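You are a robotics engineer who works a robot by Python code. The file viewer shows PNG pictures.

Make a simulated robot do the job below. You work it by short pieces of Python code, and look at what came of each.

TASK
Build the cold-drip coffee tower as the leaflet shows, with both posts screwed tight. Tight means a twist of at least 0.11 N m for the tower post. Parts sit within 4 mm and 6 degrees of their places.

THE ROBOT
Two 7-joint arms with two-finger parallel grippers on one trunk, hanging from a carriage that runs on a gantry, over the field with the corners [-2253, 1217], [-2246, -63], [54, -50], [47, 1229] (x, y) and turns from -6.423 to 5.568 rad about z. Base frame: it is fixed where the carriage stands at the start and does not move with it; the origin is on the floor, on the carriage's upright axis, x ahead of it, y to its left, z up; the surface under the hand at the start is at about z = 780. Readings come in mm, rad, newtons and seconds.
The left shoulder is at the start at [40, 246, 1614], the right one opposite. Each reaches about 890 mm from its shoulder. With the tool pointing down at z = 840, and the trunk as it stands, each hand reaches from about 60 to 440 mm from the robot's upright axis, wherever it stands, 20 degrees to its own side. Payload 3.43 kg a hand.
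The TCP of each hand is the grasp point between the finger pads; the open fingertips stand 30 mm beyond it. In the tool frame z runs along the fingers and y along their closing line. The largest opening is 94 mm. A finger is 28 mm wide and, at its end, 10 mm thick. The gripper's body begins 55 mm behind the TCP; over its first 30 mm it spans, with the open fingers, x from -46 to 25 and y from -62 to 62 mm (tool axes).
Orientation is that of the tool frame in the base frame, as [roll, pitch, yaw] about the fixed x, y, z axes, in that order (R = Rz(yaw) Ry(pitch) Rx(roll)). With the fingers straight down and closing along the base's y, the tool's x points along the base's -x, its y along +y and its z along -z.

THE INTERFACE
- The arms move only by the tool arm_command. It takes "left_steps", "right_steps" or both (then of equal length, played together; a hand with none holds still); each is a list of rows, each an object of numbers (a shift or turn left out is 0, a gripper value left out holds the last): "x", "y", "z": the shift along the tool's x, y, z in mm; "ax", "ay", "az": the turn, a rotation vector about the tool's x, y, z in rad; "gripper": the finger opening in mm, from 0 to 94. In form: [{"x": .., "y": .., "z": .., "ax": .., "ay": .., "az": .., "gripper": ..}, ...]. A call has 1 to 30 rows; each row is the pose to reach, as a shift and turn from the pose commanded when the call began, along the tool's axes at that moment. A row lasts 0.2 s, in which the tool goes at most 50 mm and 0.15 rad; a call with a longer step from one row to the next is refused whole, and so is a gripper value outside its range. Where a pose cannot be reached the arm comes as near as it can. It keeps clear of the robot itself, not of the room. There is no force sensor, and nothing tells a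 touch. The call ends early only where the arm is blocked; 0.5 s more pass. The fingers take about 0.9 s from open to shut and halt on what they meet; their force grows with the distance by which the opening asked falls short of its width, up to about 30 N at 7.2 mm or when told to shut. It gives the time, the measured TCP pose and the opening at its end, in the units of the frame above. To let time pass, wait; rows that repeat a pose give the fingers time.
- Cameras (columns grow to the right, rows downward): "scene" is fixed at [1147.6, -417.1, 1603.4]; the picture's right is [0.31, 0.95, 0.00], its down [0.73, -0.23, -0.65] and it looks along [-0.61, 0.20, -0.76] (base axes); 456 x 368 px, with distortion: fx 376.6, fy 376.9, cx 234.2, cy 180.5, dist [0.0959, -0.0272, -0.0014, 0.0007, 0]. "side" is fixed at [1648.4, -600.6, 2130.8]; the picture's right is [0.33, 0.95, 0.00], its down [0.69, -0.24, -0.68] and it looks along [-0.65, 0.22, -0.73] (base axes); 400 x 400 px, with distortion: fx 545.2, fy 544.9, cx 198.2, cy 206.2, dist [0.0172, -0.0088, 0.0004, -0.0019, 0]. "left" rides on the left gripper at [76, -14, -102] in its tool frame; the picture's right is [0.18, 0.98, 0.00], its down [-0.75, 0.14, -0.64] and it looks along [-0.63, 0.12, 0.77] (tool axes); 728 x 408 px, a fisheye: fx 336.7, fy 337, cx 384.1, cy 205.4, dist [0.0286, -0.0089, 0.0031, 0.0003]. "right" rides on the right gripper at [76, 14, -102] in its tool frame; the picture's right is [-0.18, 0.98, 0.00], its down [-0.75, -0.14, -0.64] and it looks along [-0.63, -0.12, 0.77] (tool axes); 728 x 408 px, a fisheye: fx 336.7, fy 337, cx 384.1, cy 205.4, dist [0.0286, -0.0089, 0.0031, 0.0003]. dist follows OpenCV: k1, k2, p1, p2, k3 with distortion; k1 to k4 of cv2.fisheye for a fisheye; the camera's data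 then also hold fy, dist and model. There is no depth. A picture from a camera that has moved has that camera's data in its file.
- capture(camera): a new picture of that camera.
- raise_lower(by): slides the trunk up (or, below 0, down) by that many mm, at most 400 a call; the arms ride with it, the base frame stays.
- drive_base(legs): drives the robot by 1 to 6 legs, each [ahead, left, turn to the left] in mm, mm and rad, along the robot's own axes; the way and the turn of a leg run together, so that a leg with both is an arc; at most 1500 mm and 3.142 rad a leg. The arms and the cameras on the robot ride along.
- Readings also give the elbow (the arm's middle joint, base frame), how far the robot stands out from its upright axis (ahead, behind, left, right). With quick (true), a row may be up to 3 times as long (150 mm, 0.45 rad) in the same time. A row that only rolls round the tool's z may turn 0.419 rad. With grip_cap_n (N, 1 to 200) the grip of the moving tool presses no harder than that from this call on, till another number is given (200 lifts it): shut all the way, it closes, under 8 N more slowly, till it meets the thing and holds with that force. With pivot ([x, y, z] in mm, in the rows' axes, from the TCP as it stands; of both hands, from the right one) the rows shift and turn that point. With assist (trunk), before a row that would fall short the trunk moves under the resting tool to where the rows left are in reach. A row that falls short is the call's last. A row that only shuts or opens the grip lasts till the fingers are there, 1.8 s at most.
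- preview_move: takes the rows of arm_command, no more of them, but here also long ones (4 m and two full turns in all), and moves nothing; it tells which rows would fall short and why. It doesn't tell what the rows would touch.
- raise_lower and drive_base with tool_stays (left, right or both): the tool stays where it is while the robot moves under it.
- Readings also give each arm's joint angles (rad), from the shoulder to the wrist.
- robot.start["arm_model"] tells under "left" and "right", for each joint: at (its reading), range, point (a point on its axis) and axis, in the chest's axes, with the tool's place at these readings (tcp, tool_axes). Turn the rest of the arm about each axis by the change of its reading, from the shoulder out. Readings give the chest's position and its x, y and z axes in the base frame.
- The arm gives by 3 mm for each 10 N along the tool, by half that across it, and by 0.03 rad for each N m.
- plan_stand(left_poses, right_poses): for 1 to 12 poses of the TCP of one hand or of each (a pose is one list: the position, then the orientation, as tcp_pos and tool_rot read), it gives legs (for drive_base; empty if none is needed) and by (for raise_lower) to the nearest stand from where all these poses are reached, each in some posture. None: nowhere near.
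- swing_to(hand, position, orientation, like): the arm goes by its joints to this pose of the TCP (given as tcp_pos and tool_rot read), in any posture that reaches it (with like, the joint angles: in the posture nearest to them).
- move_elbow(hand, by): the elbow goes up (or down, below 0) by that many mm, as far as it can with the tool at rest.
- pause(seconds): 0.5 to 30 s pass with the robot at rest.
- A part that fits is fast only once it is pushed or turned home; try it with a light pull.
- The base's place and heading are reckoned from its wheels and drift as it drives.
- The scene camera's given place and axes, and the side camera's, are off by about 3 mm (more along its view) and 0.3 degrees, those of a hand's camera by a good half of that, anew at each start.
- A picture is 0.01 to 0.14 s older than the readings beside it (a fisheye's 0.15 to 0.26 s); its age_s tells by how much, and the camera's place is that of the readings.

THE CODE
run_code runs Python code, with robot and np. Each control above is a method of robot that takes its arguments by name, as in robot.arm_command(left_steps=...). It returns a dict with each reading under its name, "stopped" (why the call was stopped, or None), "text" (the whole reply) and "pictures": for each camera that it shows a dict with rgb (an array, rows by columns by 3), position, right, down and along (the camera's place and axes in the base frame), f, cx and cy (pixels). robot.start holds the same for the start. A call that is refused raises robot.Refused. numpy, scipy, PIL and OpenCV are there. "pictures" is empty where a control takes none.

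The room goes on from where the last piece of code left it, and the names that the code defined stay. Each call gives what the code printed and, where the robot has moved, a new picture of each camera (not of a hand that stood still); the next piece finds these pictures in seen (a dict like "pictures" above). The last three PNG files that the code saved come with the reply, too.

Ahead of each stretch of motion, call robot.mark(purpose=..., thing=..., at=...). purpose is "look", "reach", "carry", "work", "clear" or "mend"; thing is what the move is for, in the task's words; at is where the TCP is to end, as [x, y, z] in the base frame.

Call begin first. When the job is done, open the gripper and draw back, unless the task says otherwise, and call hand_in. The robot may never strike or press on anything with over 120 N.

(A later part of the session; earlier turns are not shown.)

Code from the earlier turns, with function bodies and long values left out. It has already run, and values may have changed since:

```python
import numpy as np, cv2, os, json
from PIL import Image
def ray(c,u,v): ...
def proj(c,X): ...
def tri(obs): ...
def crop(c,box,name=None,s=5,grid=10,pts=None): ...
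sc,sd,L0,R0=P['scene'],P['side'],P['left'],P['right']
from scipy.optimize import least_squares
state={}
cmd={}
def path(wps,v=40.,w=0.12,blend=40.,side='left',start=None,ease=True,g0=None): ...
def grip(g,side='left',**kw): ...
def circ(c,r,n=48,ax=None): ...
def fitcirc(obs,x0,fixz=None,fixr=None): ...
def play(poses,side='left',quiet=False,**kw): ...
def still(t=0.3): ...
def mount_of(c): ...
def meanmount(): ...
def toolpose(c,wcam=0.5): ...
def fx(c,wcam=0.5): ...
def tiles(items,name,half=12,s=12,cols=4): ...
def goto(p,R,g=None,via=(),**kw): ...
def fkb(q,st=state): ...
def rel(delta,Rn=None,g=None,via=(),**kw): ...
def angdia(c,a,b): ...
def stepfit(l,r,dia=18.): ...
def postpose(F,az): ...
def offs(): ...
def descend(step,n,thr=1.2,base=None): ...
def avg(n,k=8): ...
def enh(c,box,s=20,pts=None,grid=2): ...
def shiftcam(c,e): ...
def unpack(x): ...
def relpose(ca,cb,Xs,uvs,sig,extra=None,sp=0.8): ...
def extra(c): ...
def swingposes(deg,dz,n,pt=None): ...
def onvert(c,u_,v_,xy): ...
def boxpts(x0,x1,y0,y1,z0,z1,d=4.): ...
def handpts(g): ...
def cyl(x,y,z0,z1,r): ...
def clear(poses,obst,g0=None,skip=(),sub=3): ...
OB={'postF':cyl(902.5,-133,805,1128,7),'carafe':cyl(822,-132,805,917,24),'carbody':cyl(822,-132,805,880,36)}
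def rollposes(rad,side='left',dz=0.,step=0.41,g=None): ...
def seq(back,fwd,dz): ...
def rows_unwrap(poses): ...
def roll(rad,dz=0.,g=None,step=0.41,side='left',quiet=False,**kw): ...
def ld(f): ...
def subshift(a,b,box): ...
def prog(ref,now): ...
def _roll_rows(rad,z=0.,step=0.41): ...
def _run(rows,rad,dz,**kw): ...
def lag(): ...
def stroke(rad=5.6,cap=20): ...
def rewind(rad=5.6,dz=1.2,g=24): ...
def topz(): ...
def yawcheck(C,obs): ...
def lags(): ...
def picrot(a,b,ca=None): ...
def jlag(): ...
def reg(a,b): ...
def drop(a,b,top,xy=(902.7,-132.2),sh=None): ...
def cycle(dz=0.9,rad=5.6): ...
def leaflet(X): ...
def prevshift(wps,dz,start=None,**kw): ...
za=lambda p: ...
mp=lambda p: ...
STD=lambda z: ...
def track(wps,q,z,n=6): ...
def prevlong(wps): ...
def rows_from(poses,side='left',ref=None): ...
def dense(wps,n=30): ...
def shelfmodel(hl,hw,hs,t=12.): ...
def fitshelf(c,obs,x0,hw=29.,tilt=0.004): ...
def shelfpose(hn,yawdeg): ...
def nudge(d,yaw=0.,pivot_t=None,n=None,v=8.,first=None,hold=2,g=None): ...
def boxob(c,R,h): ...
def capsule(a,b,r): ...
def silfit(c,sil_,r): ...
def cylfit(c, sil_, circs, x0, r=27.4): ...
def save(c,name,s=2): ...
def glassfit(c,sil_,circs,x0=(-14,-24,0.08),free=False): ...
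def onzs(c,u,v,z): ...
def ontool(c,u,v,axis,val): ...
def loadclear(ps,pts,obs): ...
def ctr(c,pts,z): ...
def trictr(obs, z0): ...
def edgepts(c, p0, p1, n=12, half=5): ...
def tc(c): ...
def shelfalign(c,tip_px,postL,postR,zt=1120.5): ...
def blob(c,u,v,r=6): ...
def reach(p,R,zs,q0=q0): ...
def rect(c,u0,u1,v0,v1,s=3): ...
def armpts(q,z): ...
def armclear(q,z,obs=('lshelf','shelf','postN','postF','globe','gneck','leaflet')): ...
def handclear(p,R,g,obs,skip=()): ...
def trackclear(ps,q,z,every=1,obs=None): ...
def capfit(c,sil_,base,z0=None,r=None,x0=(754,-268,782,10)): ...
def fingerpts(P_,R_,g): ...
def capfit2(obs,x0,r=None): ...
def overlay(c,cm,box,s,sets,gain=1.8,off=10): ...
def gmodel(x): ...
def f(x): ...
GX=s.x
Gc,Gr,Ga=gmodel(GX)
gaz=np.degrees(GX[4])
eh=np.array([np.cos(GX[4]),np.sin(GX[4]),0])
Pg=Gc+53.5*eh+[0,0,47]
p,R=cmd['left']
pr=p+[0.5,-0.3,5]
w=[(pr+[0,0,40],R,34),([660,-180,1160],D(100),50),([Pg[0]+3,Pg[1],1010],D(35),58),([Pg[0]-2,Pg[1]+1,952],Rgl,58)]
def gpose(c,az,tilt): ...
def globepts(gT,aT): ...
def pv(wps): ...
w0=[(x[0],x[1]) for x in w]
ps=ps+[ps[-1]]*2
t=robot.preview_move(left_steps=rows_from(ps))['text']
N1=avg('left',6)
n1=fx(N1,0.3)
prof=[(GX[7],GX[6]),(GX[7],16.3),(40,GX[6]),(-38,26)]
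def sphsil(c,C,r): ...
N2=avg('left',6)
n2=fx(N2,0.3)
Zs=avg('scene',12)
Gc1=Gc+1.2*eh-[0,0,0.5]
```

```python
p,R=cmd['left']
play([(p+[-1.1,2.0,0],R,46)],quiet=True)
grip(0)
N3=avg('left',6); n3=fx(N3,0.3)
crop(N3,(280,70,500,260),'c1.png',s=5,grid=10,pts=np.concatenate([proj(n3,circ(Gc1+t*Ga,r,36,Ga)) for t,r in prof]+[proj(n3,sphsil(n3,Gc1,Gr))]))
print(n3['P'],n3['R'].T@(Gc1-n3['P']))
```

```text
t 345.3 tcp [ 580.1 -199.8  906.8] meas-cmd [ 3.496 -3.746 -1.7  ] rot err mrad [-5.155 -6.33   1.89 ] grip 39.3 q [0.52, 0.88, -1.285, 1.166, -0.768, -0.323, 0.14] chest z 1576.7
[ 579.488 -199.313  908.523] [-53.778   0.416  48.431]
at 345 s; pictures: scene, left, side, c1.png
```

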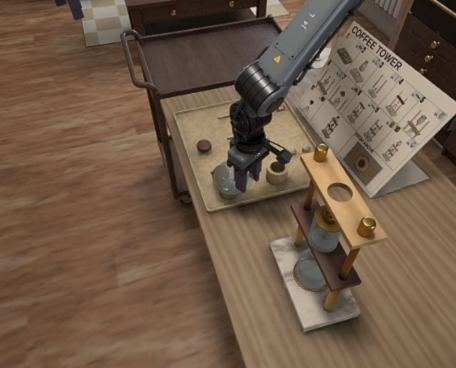

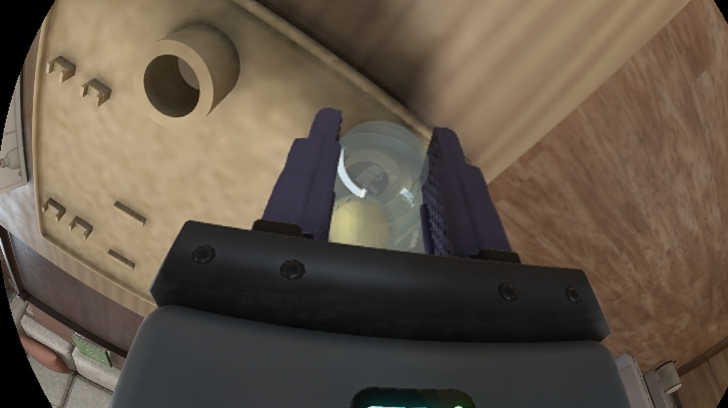

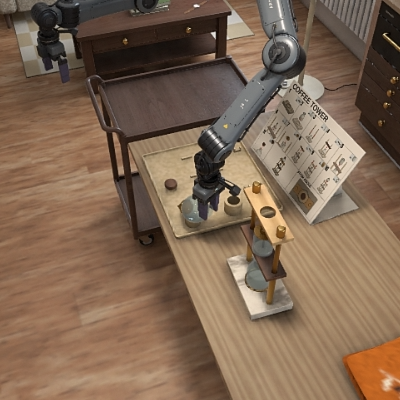

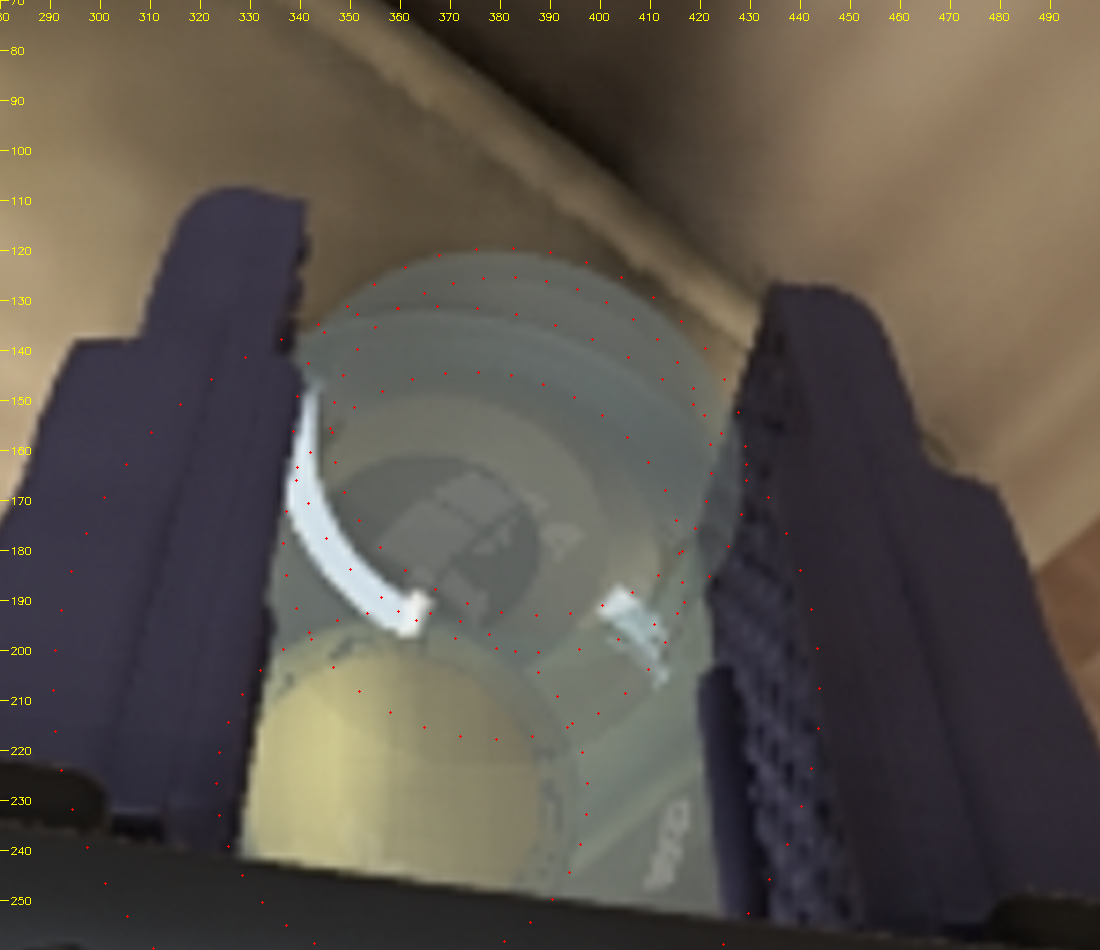

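```python
robot.mark(purpose='carry',thing='globe',at=[808,-127,1221])
nudge([0,0,15],v=6)
N4=avg('left',6); n4=fx(N4,0.3); Zs=avg('scene',12)
gT=np.array([-53.6,0,47.7]); aT=np.array([0.8754,0,-0.4833])
def gover(c,gT,aT,pf=None):
    C=c['P']+c['R']@gT; A=c['R']@aT
    return C,A,np.concatenate([proj(c,circ(C+t*A,r,36,A)) for t,r in (pf or prof)]+[proj(c,sphsil(c,C,Gr))])
C,A,pts=gover(n4,gT,aT)
crop(N4,(280,70,500,260),'c1.png',s=5,grid=10,pts=pts)
Image.fromarray(overlay(Zs,sc,(205,140,275,205),14,[(sphsil(sc,C,Gr),(255,0,0),2),(C-91.3*A,(0,255,0),3)],1.5,10)).save('c2.png')
print(n4['P'])
```

```text
t 346.6 tcp [ 581.  -199.4  921.6] meas-cmd [ 4.396 -3.346 -1.9  ] rot err mrad [-4.177 -8.075  1.882] grip 39.1 q [0.522, 0.918, -1.272, 1.234, -0.796, -0.34, 0.168] chest z 1576.7
[ 580.916 -198.668  922.734]
at 347 s; pictures: scene, left, side, c1.png, c2.png
```

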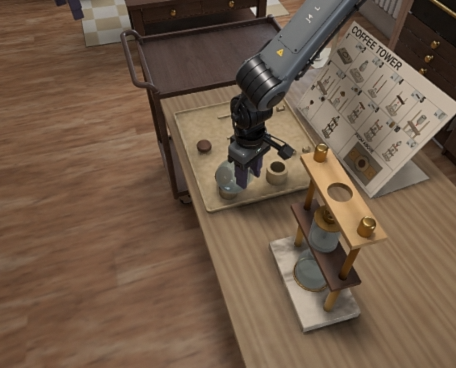

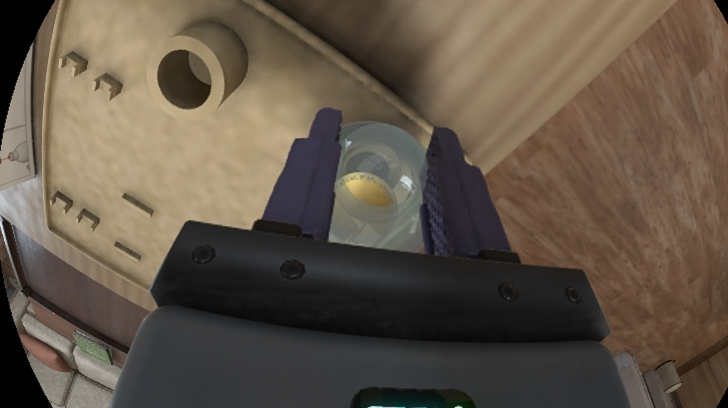

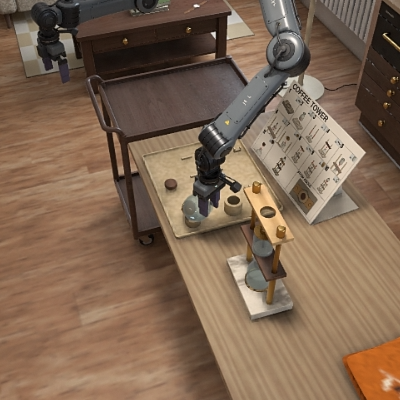

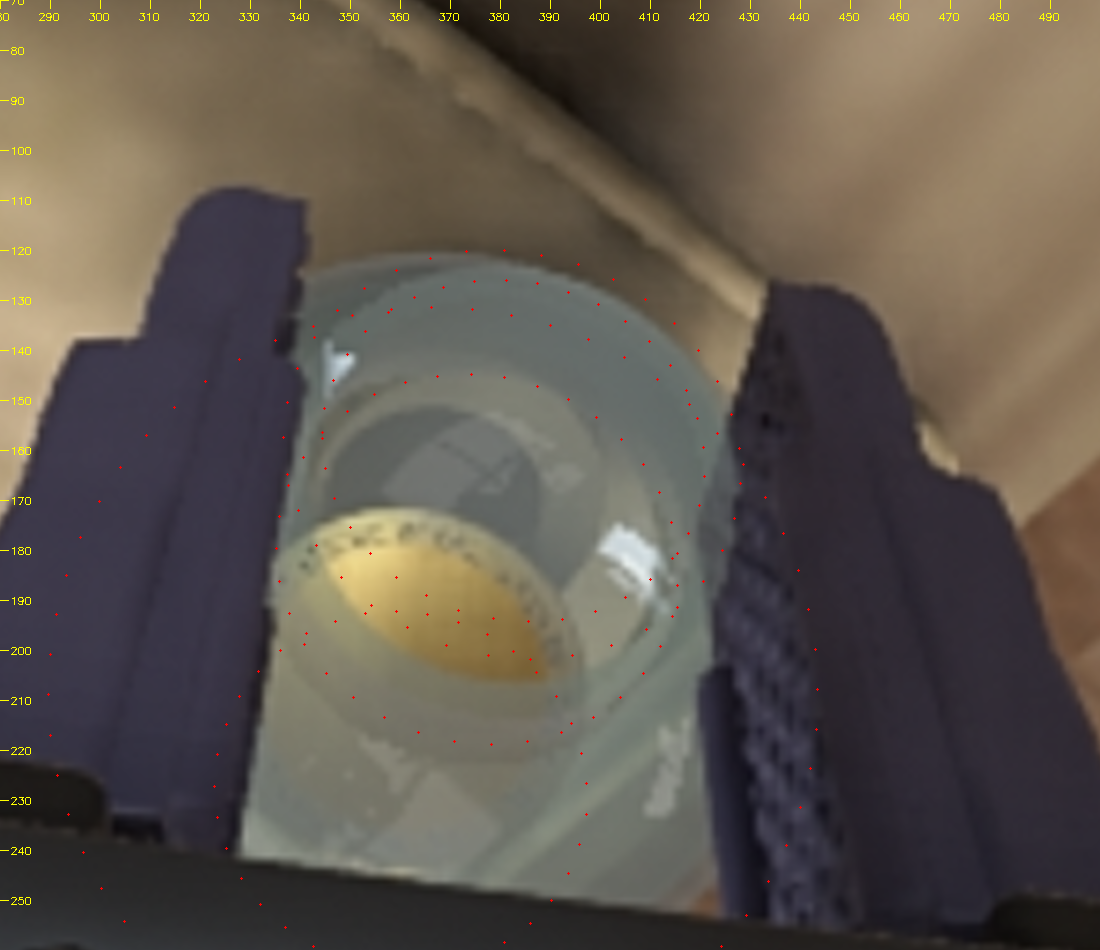

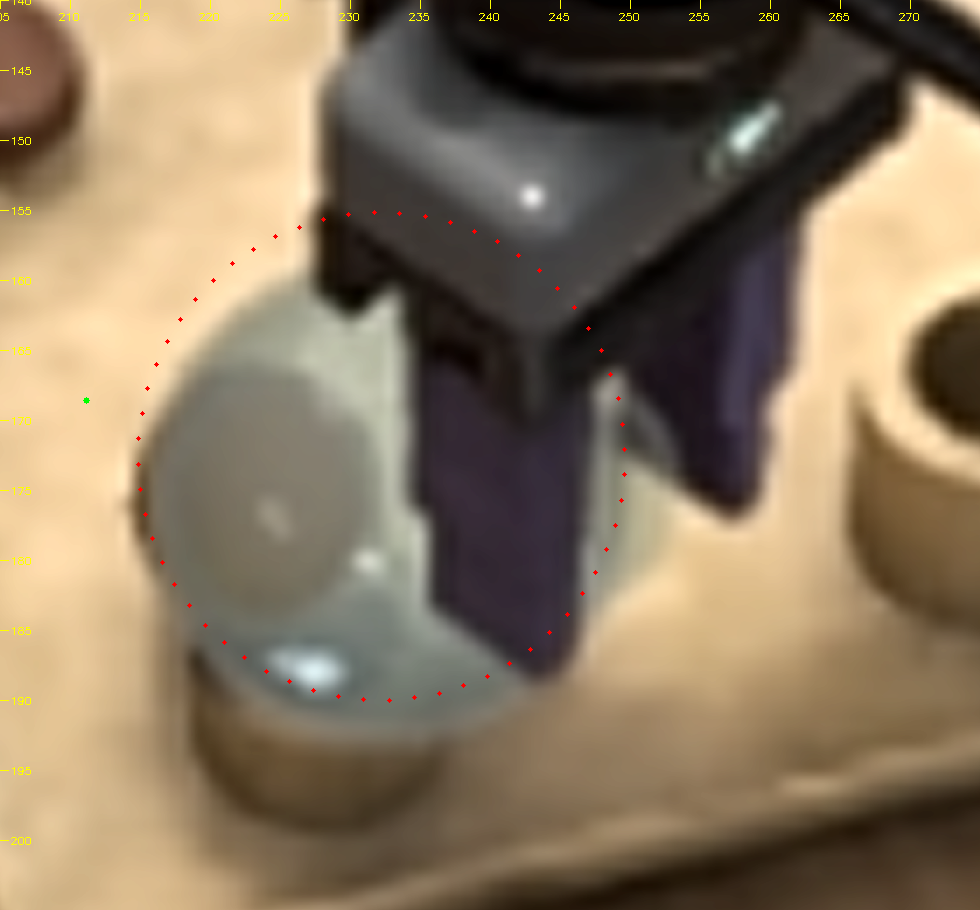

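```python
N4=avg('left',16); n4=fx(N4,0.3); Zs=avg('scene',16); Zd=avg('side',16)
im=crop(N4,(320,110,440,260),None,s=8,grid=10).astype(float); im=np.clip((im-75)*3.2,0,255).astype(np.uint8); Image.fromarray(im).save('c1.png')
Image.fromarray(overlay(Zd,Zd,(170,185,225,235),18,[],1.6,20)).save('c2.png')
```

```text
at 347 s; pictures: c1.png, c2.png
```

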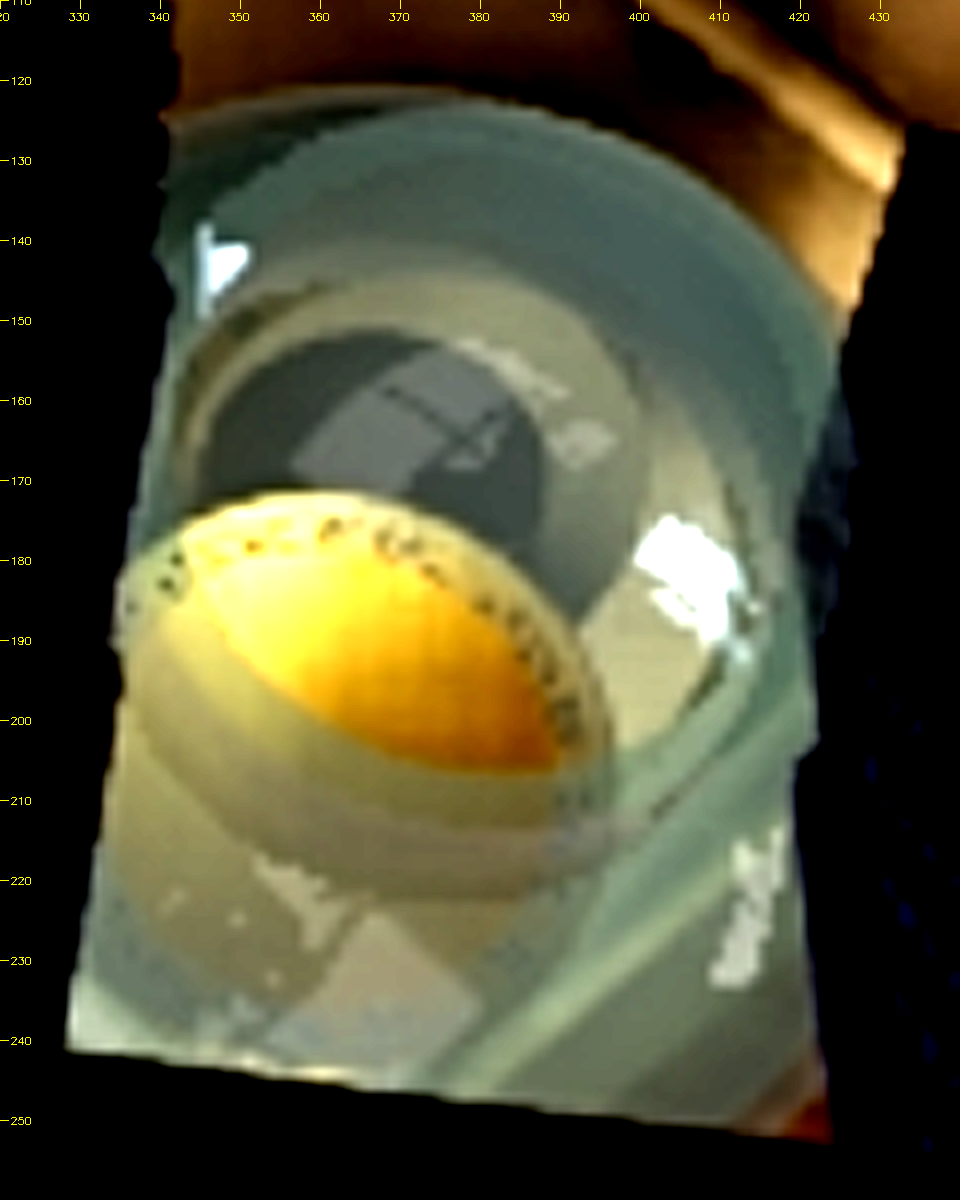

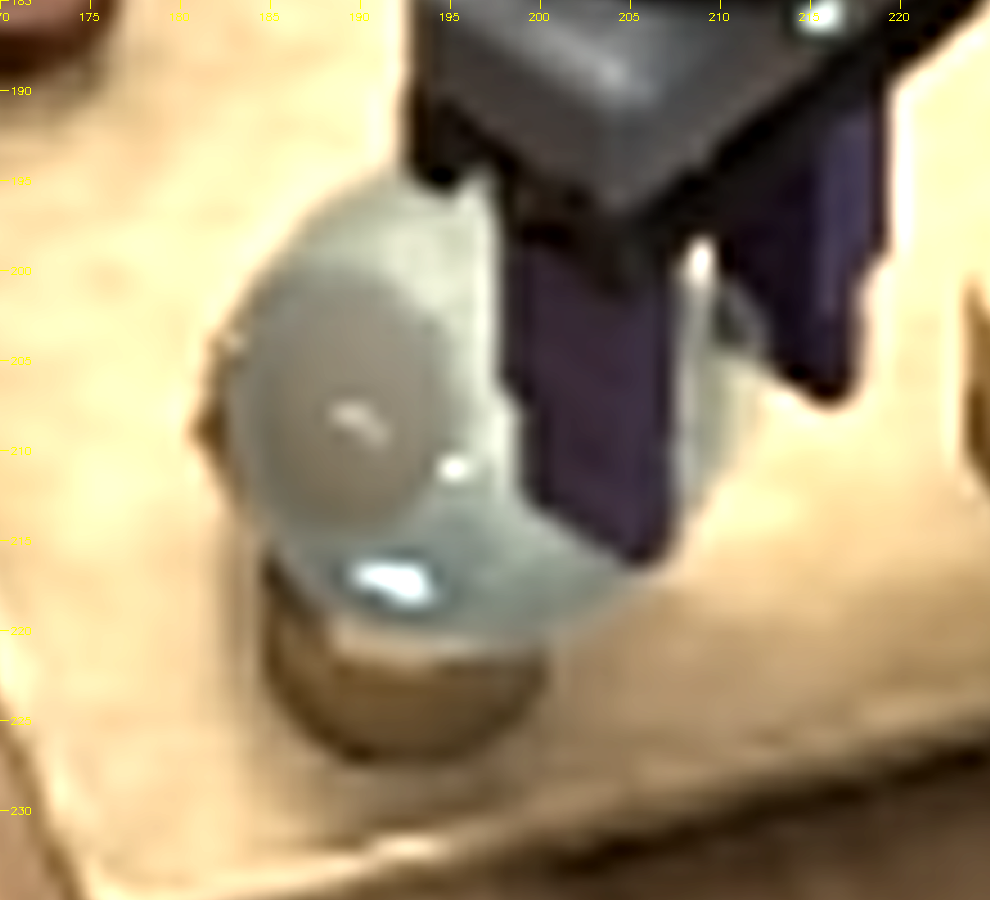

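```python
def globefit(c,sph,rimO,rimI,disc,x0,sph_sc=(),rd=25.3,td=-38):
    P_,R_=c['P'],c['R']
    def mod(x):
        C=P_+R_@x[:3]; A=R_@np.array([np.cos(x[3])*np.cos(x[4]),np.sin(x[4]),-np.sin(x[3])*np.cos(x[4])]); return C,A
    def f(x):
        C,A=mod(x); out=[]
        for cc_,pts_,wt in [(c,sph,1),(sc,sph_sc,0.6)]:
            for uv in pts_:
                o,d=ray(cc_,*uv); out.append(wt*(np.linalg.norm(np.cross(C-o,d))-Gr))
        for t,r,pts_ in [(GX[7],19.6,rimO),(GX[7],16.4,rimI),(td,rd,disc)]:
            for uv in pts_:
                o,d=ray(c,*uv); cc_=C+t*A; k=(cc_-o)@A/(d@A); out.append((np.linalg.norm(o+k*d-cc_)-r)*abs(d@A))
        out+=[x[4]*30,(x[1]+50*np.sin(x[4]))*0.5]
        return out
    s=least_squares(f,x0); x=s.x; C,A=mod(x)
    return x,C,A,np.round(s.fun,1)
x,C,A,res=globefit(n4,[(370,120.3),(345,124),(400,127.5),(420,143.5)],[(381,122.5),(360,127.5),(350,134),(380,214),(355,207),(340,190),(410,202)],[(345,184),(360,199),(375,205.5),(388,206.5),(403,202),(381,129)],[(360,171),(342,175),(380,177.5),(393,190),(397.5,205)],[-50,0,58,0.7,0],sph_sc=[(214.7,175),(231,193.2),(220,164.5),(240,191.5)])
print(x,np.degrees(x[3]),C,A,res)
aT=n4['R'].T@A; gT=x[:3]
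for t in (40,45,50,55,62): print(t,(gT+t*aT).round(1), 'before',(np.array([-53.6,0,47.7])+t*np.array([0.8754,0,-0.4833])).round(1))
_,_,pts=gover(n4,gT,aT)
crop(N4,(320,110,440,260),'c1.png',s=8,grid=10,pts=pts)
# ring holder
print(fitcirc([(n2,[(375,149.5),(395,160),(398,178)])],[532,-227,823,25],fixz=823), fitcirc([(n2,[(365,160),(380,165),(386,178),(350,164)])],[532,-227,823,18],fixz=823))
print(fitcirc([(sc,[(218.3,191),(228,199.4),(236.5,195),(221,196.8),(233,198)])],[532,-227,783,25],fixz=783))
```

```text
[-51.054  -0.505  56.966   0.7     0.002] 40.13077338771794 [ 536.588 -223.436  865.52 ] [0.663 0.375 0.648] [-0.1 -0.3  0.2 -0.5  1.8  1.  -0.4  0.4  1.1  0.4  0.2  0.3  0.6  0.2 -0.3  0.3 -0.2  0.1  0.6  1.   1.2 -0.1  1.  -0.9  0.   0.4  0.1 -0.2]
40 [-20.5  -0.4  31.2] before [-18.6   0.   28.4]
45 [-16.6  -0.4  28. ] before [-14.2   0.   26. ]
50 [-12.8  -0.4  24.7] before [-9.8  0.  23.5]
55 [-9.  -0.4 21.5] before [-5.5  0.  21.1]
62 [-3.7 -0.4 17. ] before [ 0.7  0.  17.7]
(array([ 535.741, -230.396,  823.   ,   17.925]), 3.762405948382099e-08) (array([ 528.864, -229.16 ,  823.   ,   14.589]), 0.15524093275757847)
(array([ 520.612, -233.714,  783.   ,   26.734]), 0.3413040494259629)
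at 347 s; pictures: c1.png
```

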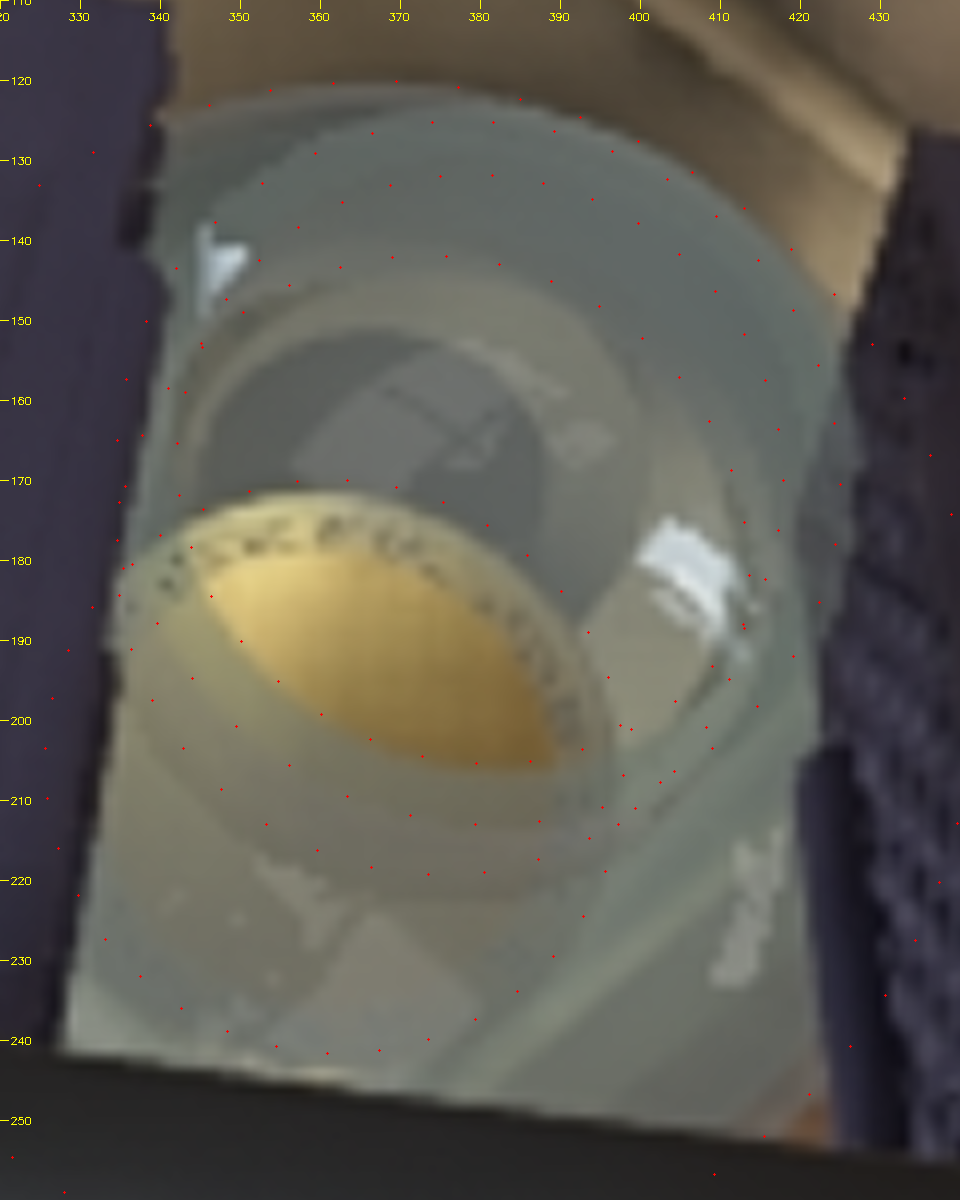

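```python
p,R=cmd['left']
w=[(p-14*eh+[0,0,24],R,None),(p-35*eh+[0,0,52],R,None),(p-40*eh+[0,0,95],R,None)]
ps=path(w,v=9,blend=12); ps=ps+[ps[-1]]*2
t=robot.preview_move(left_steps=rows_from(ps))['text']; assert 'every row' in t,t
play(ps)
N5=avg('left',12); n5=fx(N5,0.3); Zs=avg('scene',12); Zd=avg('side',12)
im=crop(N5,(300,70,470,260),None,s=6,grid=10).astype(float); im=np.clip((im-60)*2.4,0,255).astype(np.uint8); Image.fromarray(im).save('c1.png')
Image.fromarray(overlay(Zs,sc,(200,115,275,205),12,[],1.5,10)).save('c2.png')
print(n5['P'])
```

```text
t 349.9 tcp [ 544.1 -219.  1018.1] meas-cmd [ 2.404 -3.416 -0.4  ] rot err mrad [-4.177 -8.075  1.882] grip 39.1 q [0.595, 1.051, -1.216, 1.607, -1.028, -0.45, 0.433] chest z 1577.1
[ 544.853 -218.229 1018.736]
at 350 s; pictures: scene, left, side, c1.png, c2.png
```

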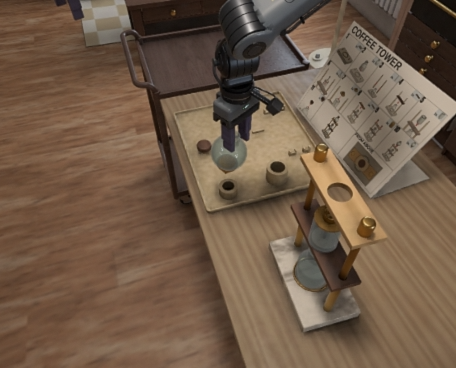

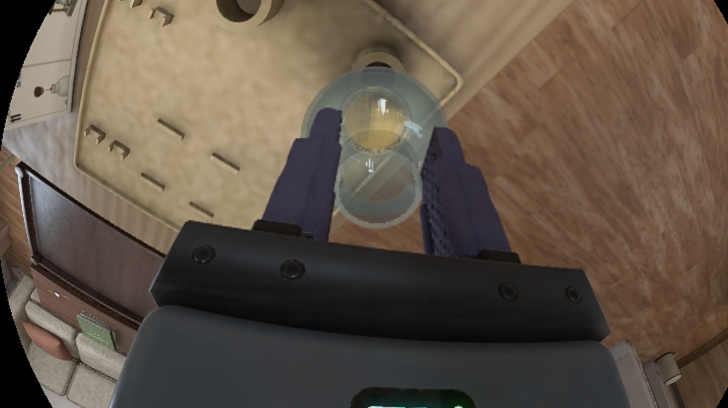

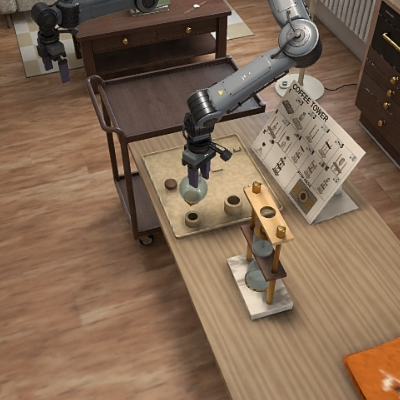

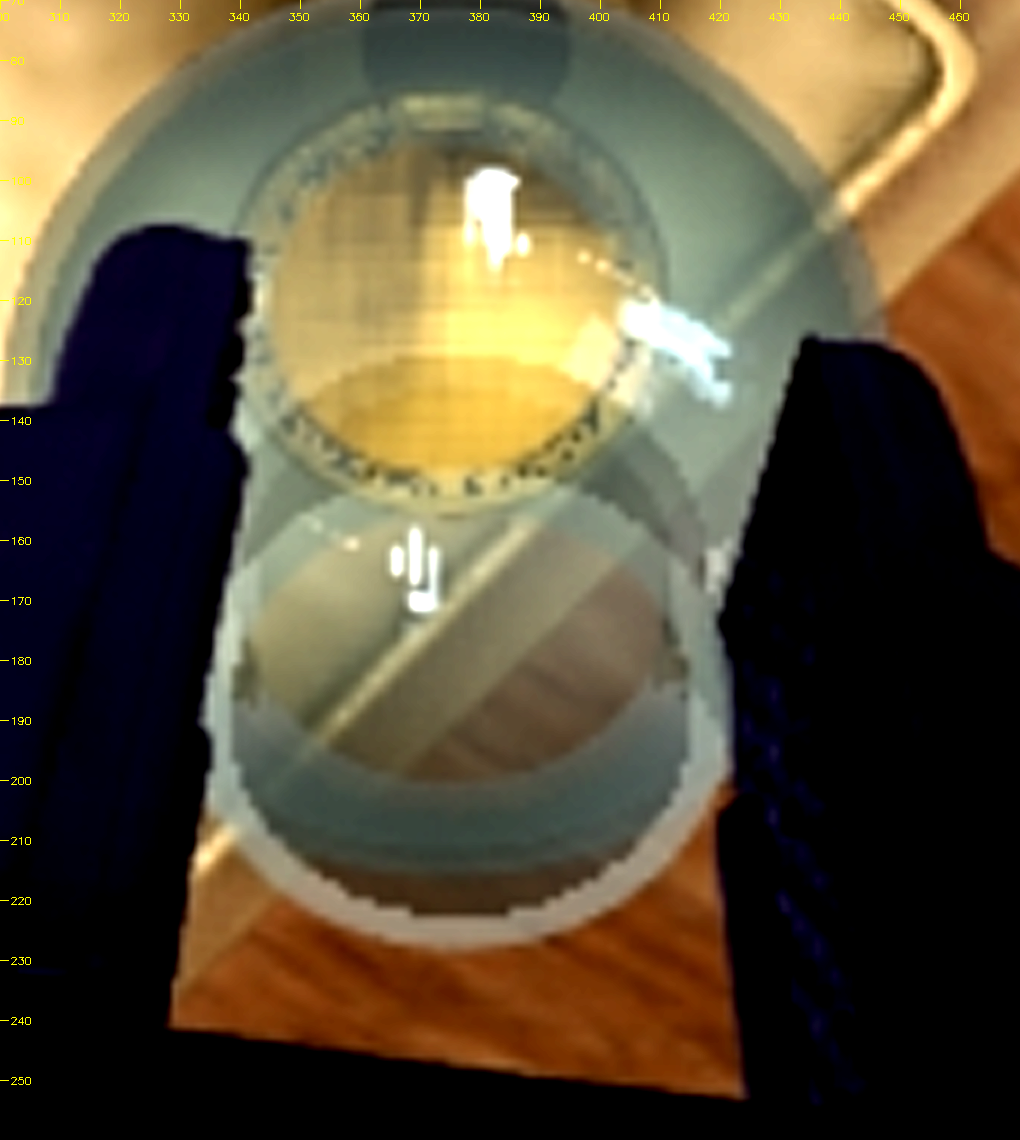

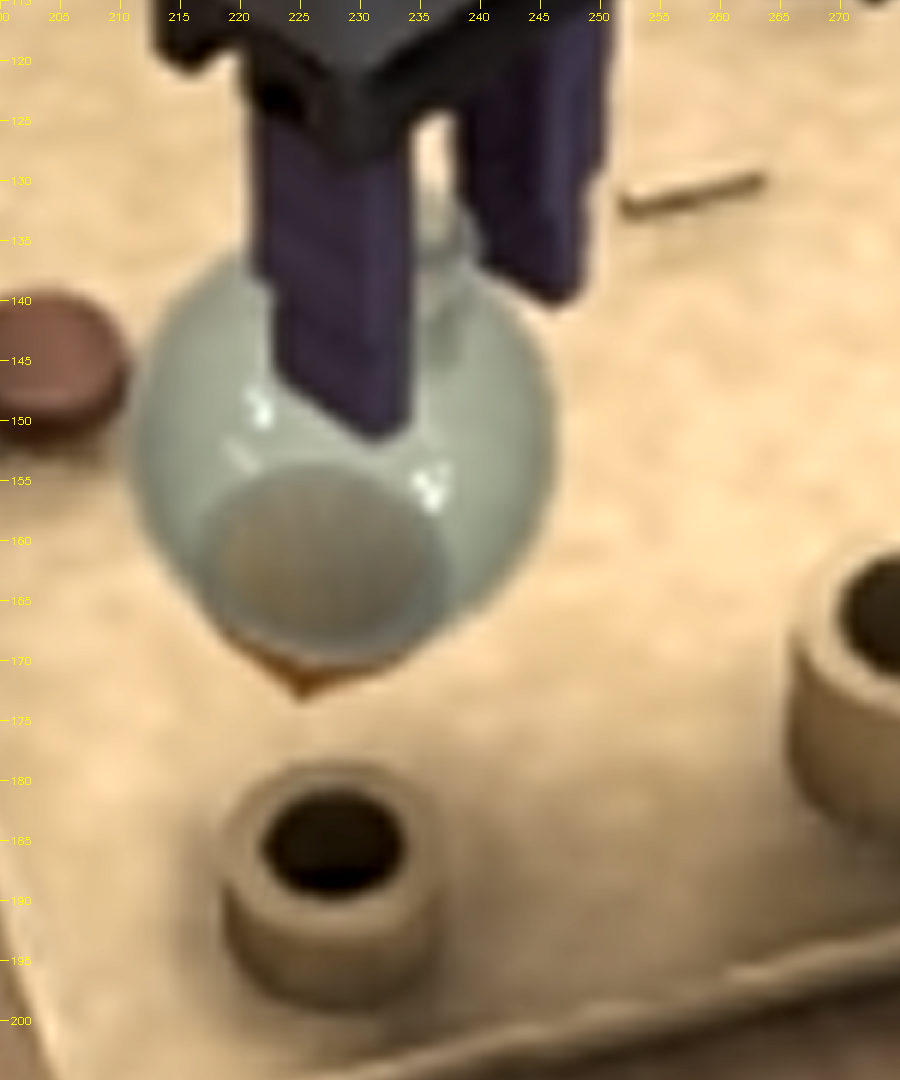

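```python
def globefit(c,sph,rimO,rimI,disc,x0,sph_sc=(),tip_sc=None,rd=25.6,td=-38,rn=19.6):
    P_,R_=c['P'],c['R']
    def mod(x):
        C=P_+R_@x[:3]; A=R_@np.array([np.cos(x[3])*np.cos(x[4]),np.sin(x[4]),-np.sin(x[3])*np.cos(x[4])]); return C,A
    def f(x):
        C,A=mod(x); out=[]
        for uv in sph:
            o,d=ray(c,*uv); out.append(np.linalg.norm(np.cross(C-o,d))-Gr)
        for t,r,pts_ in [(GX[7]+x[5],rn,rimO),(GX[7]+x[5],rn-2.9,rimI),(td,rd+x[6],disc)]:
            for uv in pts_:
                o,d=ray(c,*uv); cc_=C+t*A; k=(cc_-o)@A/(d@A); out.append((np.linalg.norm(o+k*d-cc_)-r)*abs(d@A))
        out+=[x[4]*10,x[5]*0.3,x[6]*0.3]
        return out
    s=least_squares(f,list(x0)+[0,0]); x=s.x; C,A=mod(x)
    return x,C,A,np.round(s.fun,1)
sph5=[(300.5,130),(310,103),(330,81),(352,70.5),(400,71),(425,86),(440,105),(448,125),(376,216)]
rimO5=[(376,228),(350,221),(405,220),(420,203),(335,205),(376,150.3),(352,155),(402,156.5)]
rimI5=[(376,222.7),(338.3,190),(415,190),(376,156),(350,214),(402,214)]
disc5=[(374,85),(411.5,120),(374,156.2),(339,108),(349,94),(400,95),(347,145),(400,146)]
x,C,A,res=globefit(n5,sph5,rimO5,rimI5,disc5,[-15,0,76,1.45,0]); print(x,np.degrees(x[3]),C,A,res)
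aT=n5['R'].T@A; gT=x[:3]
for t in (40,45,50,55,62): print(t,(gT+t*aT).round(1))
print('scene centre',tri([(n5,*proj(n5,C)),(sc,228.5,151.7)]),'tip',tri([(n5,*proj(n5,C-91.3*A)),(sc,225.2,173.3)]),C-91.3*A)
_,_,pts=gover(n5,gT,aT)
crop(N5,(290,55,470,240),'c1.png',s=6,grid=10,pts=pts)
```

```text
[-24.161  -0.753  75.976   1.419   0.011   0.447   0.89 ] 81.30136128880353 [ 524.06  -229.622  942.614] [0.129 0.067 0.989] [-0.   0.  -0.1 -0.5 -0.3 -0.3 -0.3 -0.   0.3 -0.1  0.1  0.4  0.7  0.2 -0.1  0.7  0.1 -0.2  0.1  0.1  0.3  0.1 -0.1  0.2  0.1 -0.2  0.1  0.2  0.1 -0.4 -0.1
  0.1  0.1  0.3]
40 [-18.1  -0.3  36.4]
45 [-17.4  -0.3  31.5]
50 [-16.6  -0.2  26.6]
55 [-15.8  -0.2  21.6]
62 [-14.8  -0.1  14.7]
scene centre (array([ 523.012, -230.443,  941.312]), [0.5, 0.5]) tip (array([ 511.045, -236.819,  850.191]), [0.7, 0.7]) [ 512.289 -235.762  852.285]
at 350 s; pictures: c1.png
```

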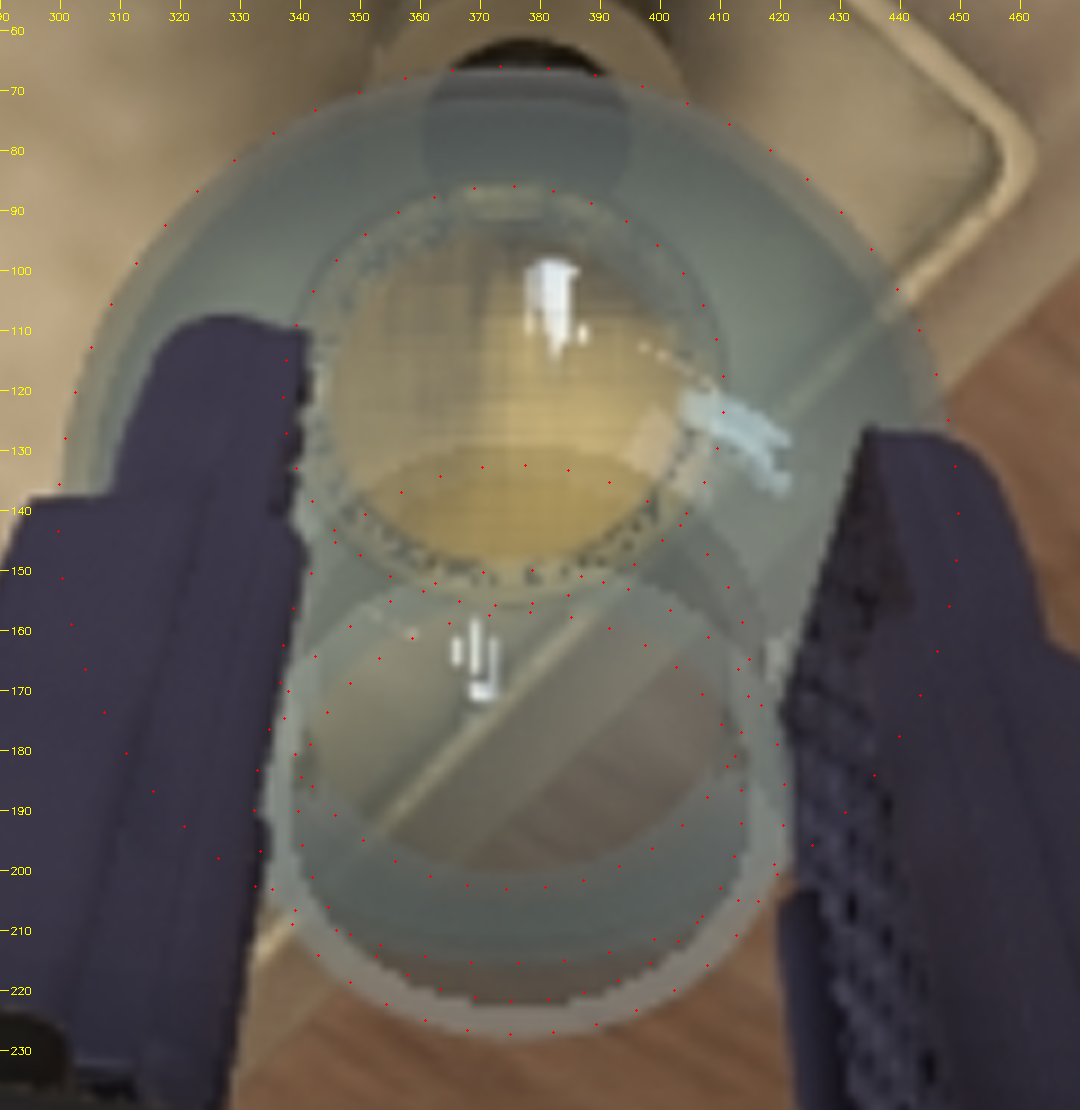

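```python
gT=np.array([-24.2,-0.7,76.2]); el=np.radians(81.3); aT=np.array([np.cos(el),0.008,-np.sin(el)]); aT/=np.linalg.norm(aT)
tl=90-81.3
hole=np.array([823.2,-128.6]); 
w2=[gpose([560,-240,1050],15,tl),gpose([700,-235,1200],-10,tl),gpose([805,-195,1222],-8,tl),gpose([hole[0]-1.5,hole[1]+1,1218],-5,tl),gpose([hole[0]-1.5,hole[1]+1,1174],-5,tl)]
w=[(a,b,None) for a,b in w2]
ps=path(w,v=26,w=0.08,blend=30); ps=ps+[ps[-1]]*2; print(len(ps))
OB.pop('globe',None); OB.pop('gneck',None)
clear(ps,OB); loadclear(ps[:-5],globepts(gT,aT),['lshelf','capN','capF','postN','shelf'])
q=trackclear(ps,np.array(state['left_joint angles']),state['chest position'][2])
print(robot.preview_move(left_steps=rows_from(ps+[(ps[-1][0]-[0,0,24],ps[-1][1],None)]))['text'])
P=np.array([p_ for p_,_,_ in [(cmd['left'][0],0,0)]+ps]); print(np.linalg.norm(np.diff(P,2,axis=0)[:,:2],axis=1).round(1))
```

```text
25
{('cam', 'lshelf'): (87.9, 0), ('fing', 'capF'): (102.8, 24), ('cam', 'capN'): (104.2, 1), ('fing', 'lshelf'): (106.9, 8), ('cam', 'postN'): (107.6, 1), ('fing', 'capN'): (111.6, 9)}
{'lshelf': (18.0, 19), 'capN': (53.0, 19), 'capF': (62.7, 19), 'postN': (63.1, 19), 'shelf': (145.2, 9)}
end q [ 1.44  1.45 -1.62  1.31 -1.3  -0.09 -0.66] err 0.0 {'fore': (200, 'lshelf', 0), 'wrist': (165, 'lshelf', 0), 'w2': (143, 'lshelf', 0)}
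every row is in reach
[3.7 1.2 0.  2.3 4.6 4.1 0.9 0.  0.  0.  0.  2.  4.2 3.8 0.8 1.2 7.9 8.9 4.8 9.6 9.6 3.5 0.  0. ]
at 350 s; pictures: scene, side
```

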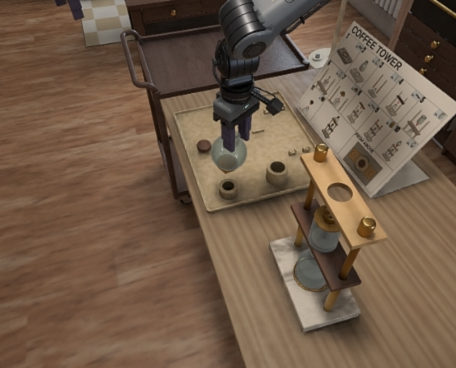

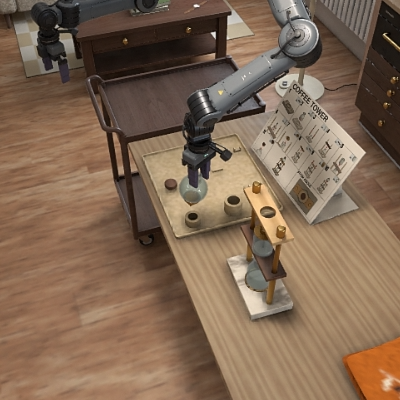

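```python
robot.mark(purpose='carry',thing='globe',at=(ps[-1][0]-[0,0,23]).round().tolist())
play(ps)
N6=avg('left',12); n6=fx(N6,0.3); Zs=avg('scene',20); Zd=avg('side',20)
C,A,pts=gover(n6,gT,aT)
crop(N6,(280,0,490,250),'c1.png',s=5,grid=10,pts=pts)
sets=[(sphsil(sc,C,Gr),(255,0,0),2),(circ(C-57*A,19.5,30,A),(0,255,0),2),(circ(C-45*A,27,30,A),(0,255,255),2),(circ([823.9,-128.3,1105.7],20.5,30),(255,255,0),2)]
Image.fromarray(overlay(Zs,sc,(310,125,390,215),13,sets,1.4,10)).save('c2.png')
print(n6['P'],C,A)
```

```text
t 355.0 tcp [ 836.4 -130.1 1252. ] meas-cmd [ 2.413 -0.722 -0.984] rot err mrad [-3.551  0.152  0.723] grip 39.1 q [1.314, 1.443, -1.47, 1.278, -1.314, -0.101, -0.681] chest z 1578.3
[ 835.761 -130.439 1253.708] [ 823.406 -129.028 1174.727] [ 0.    -0.004  1.   ]
at 355 s; pictures: scene, left, side, c1.png, c2.png
```

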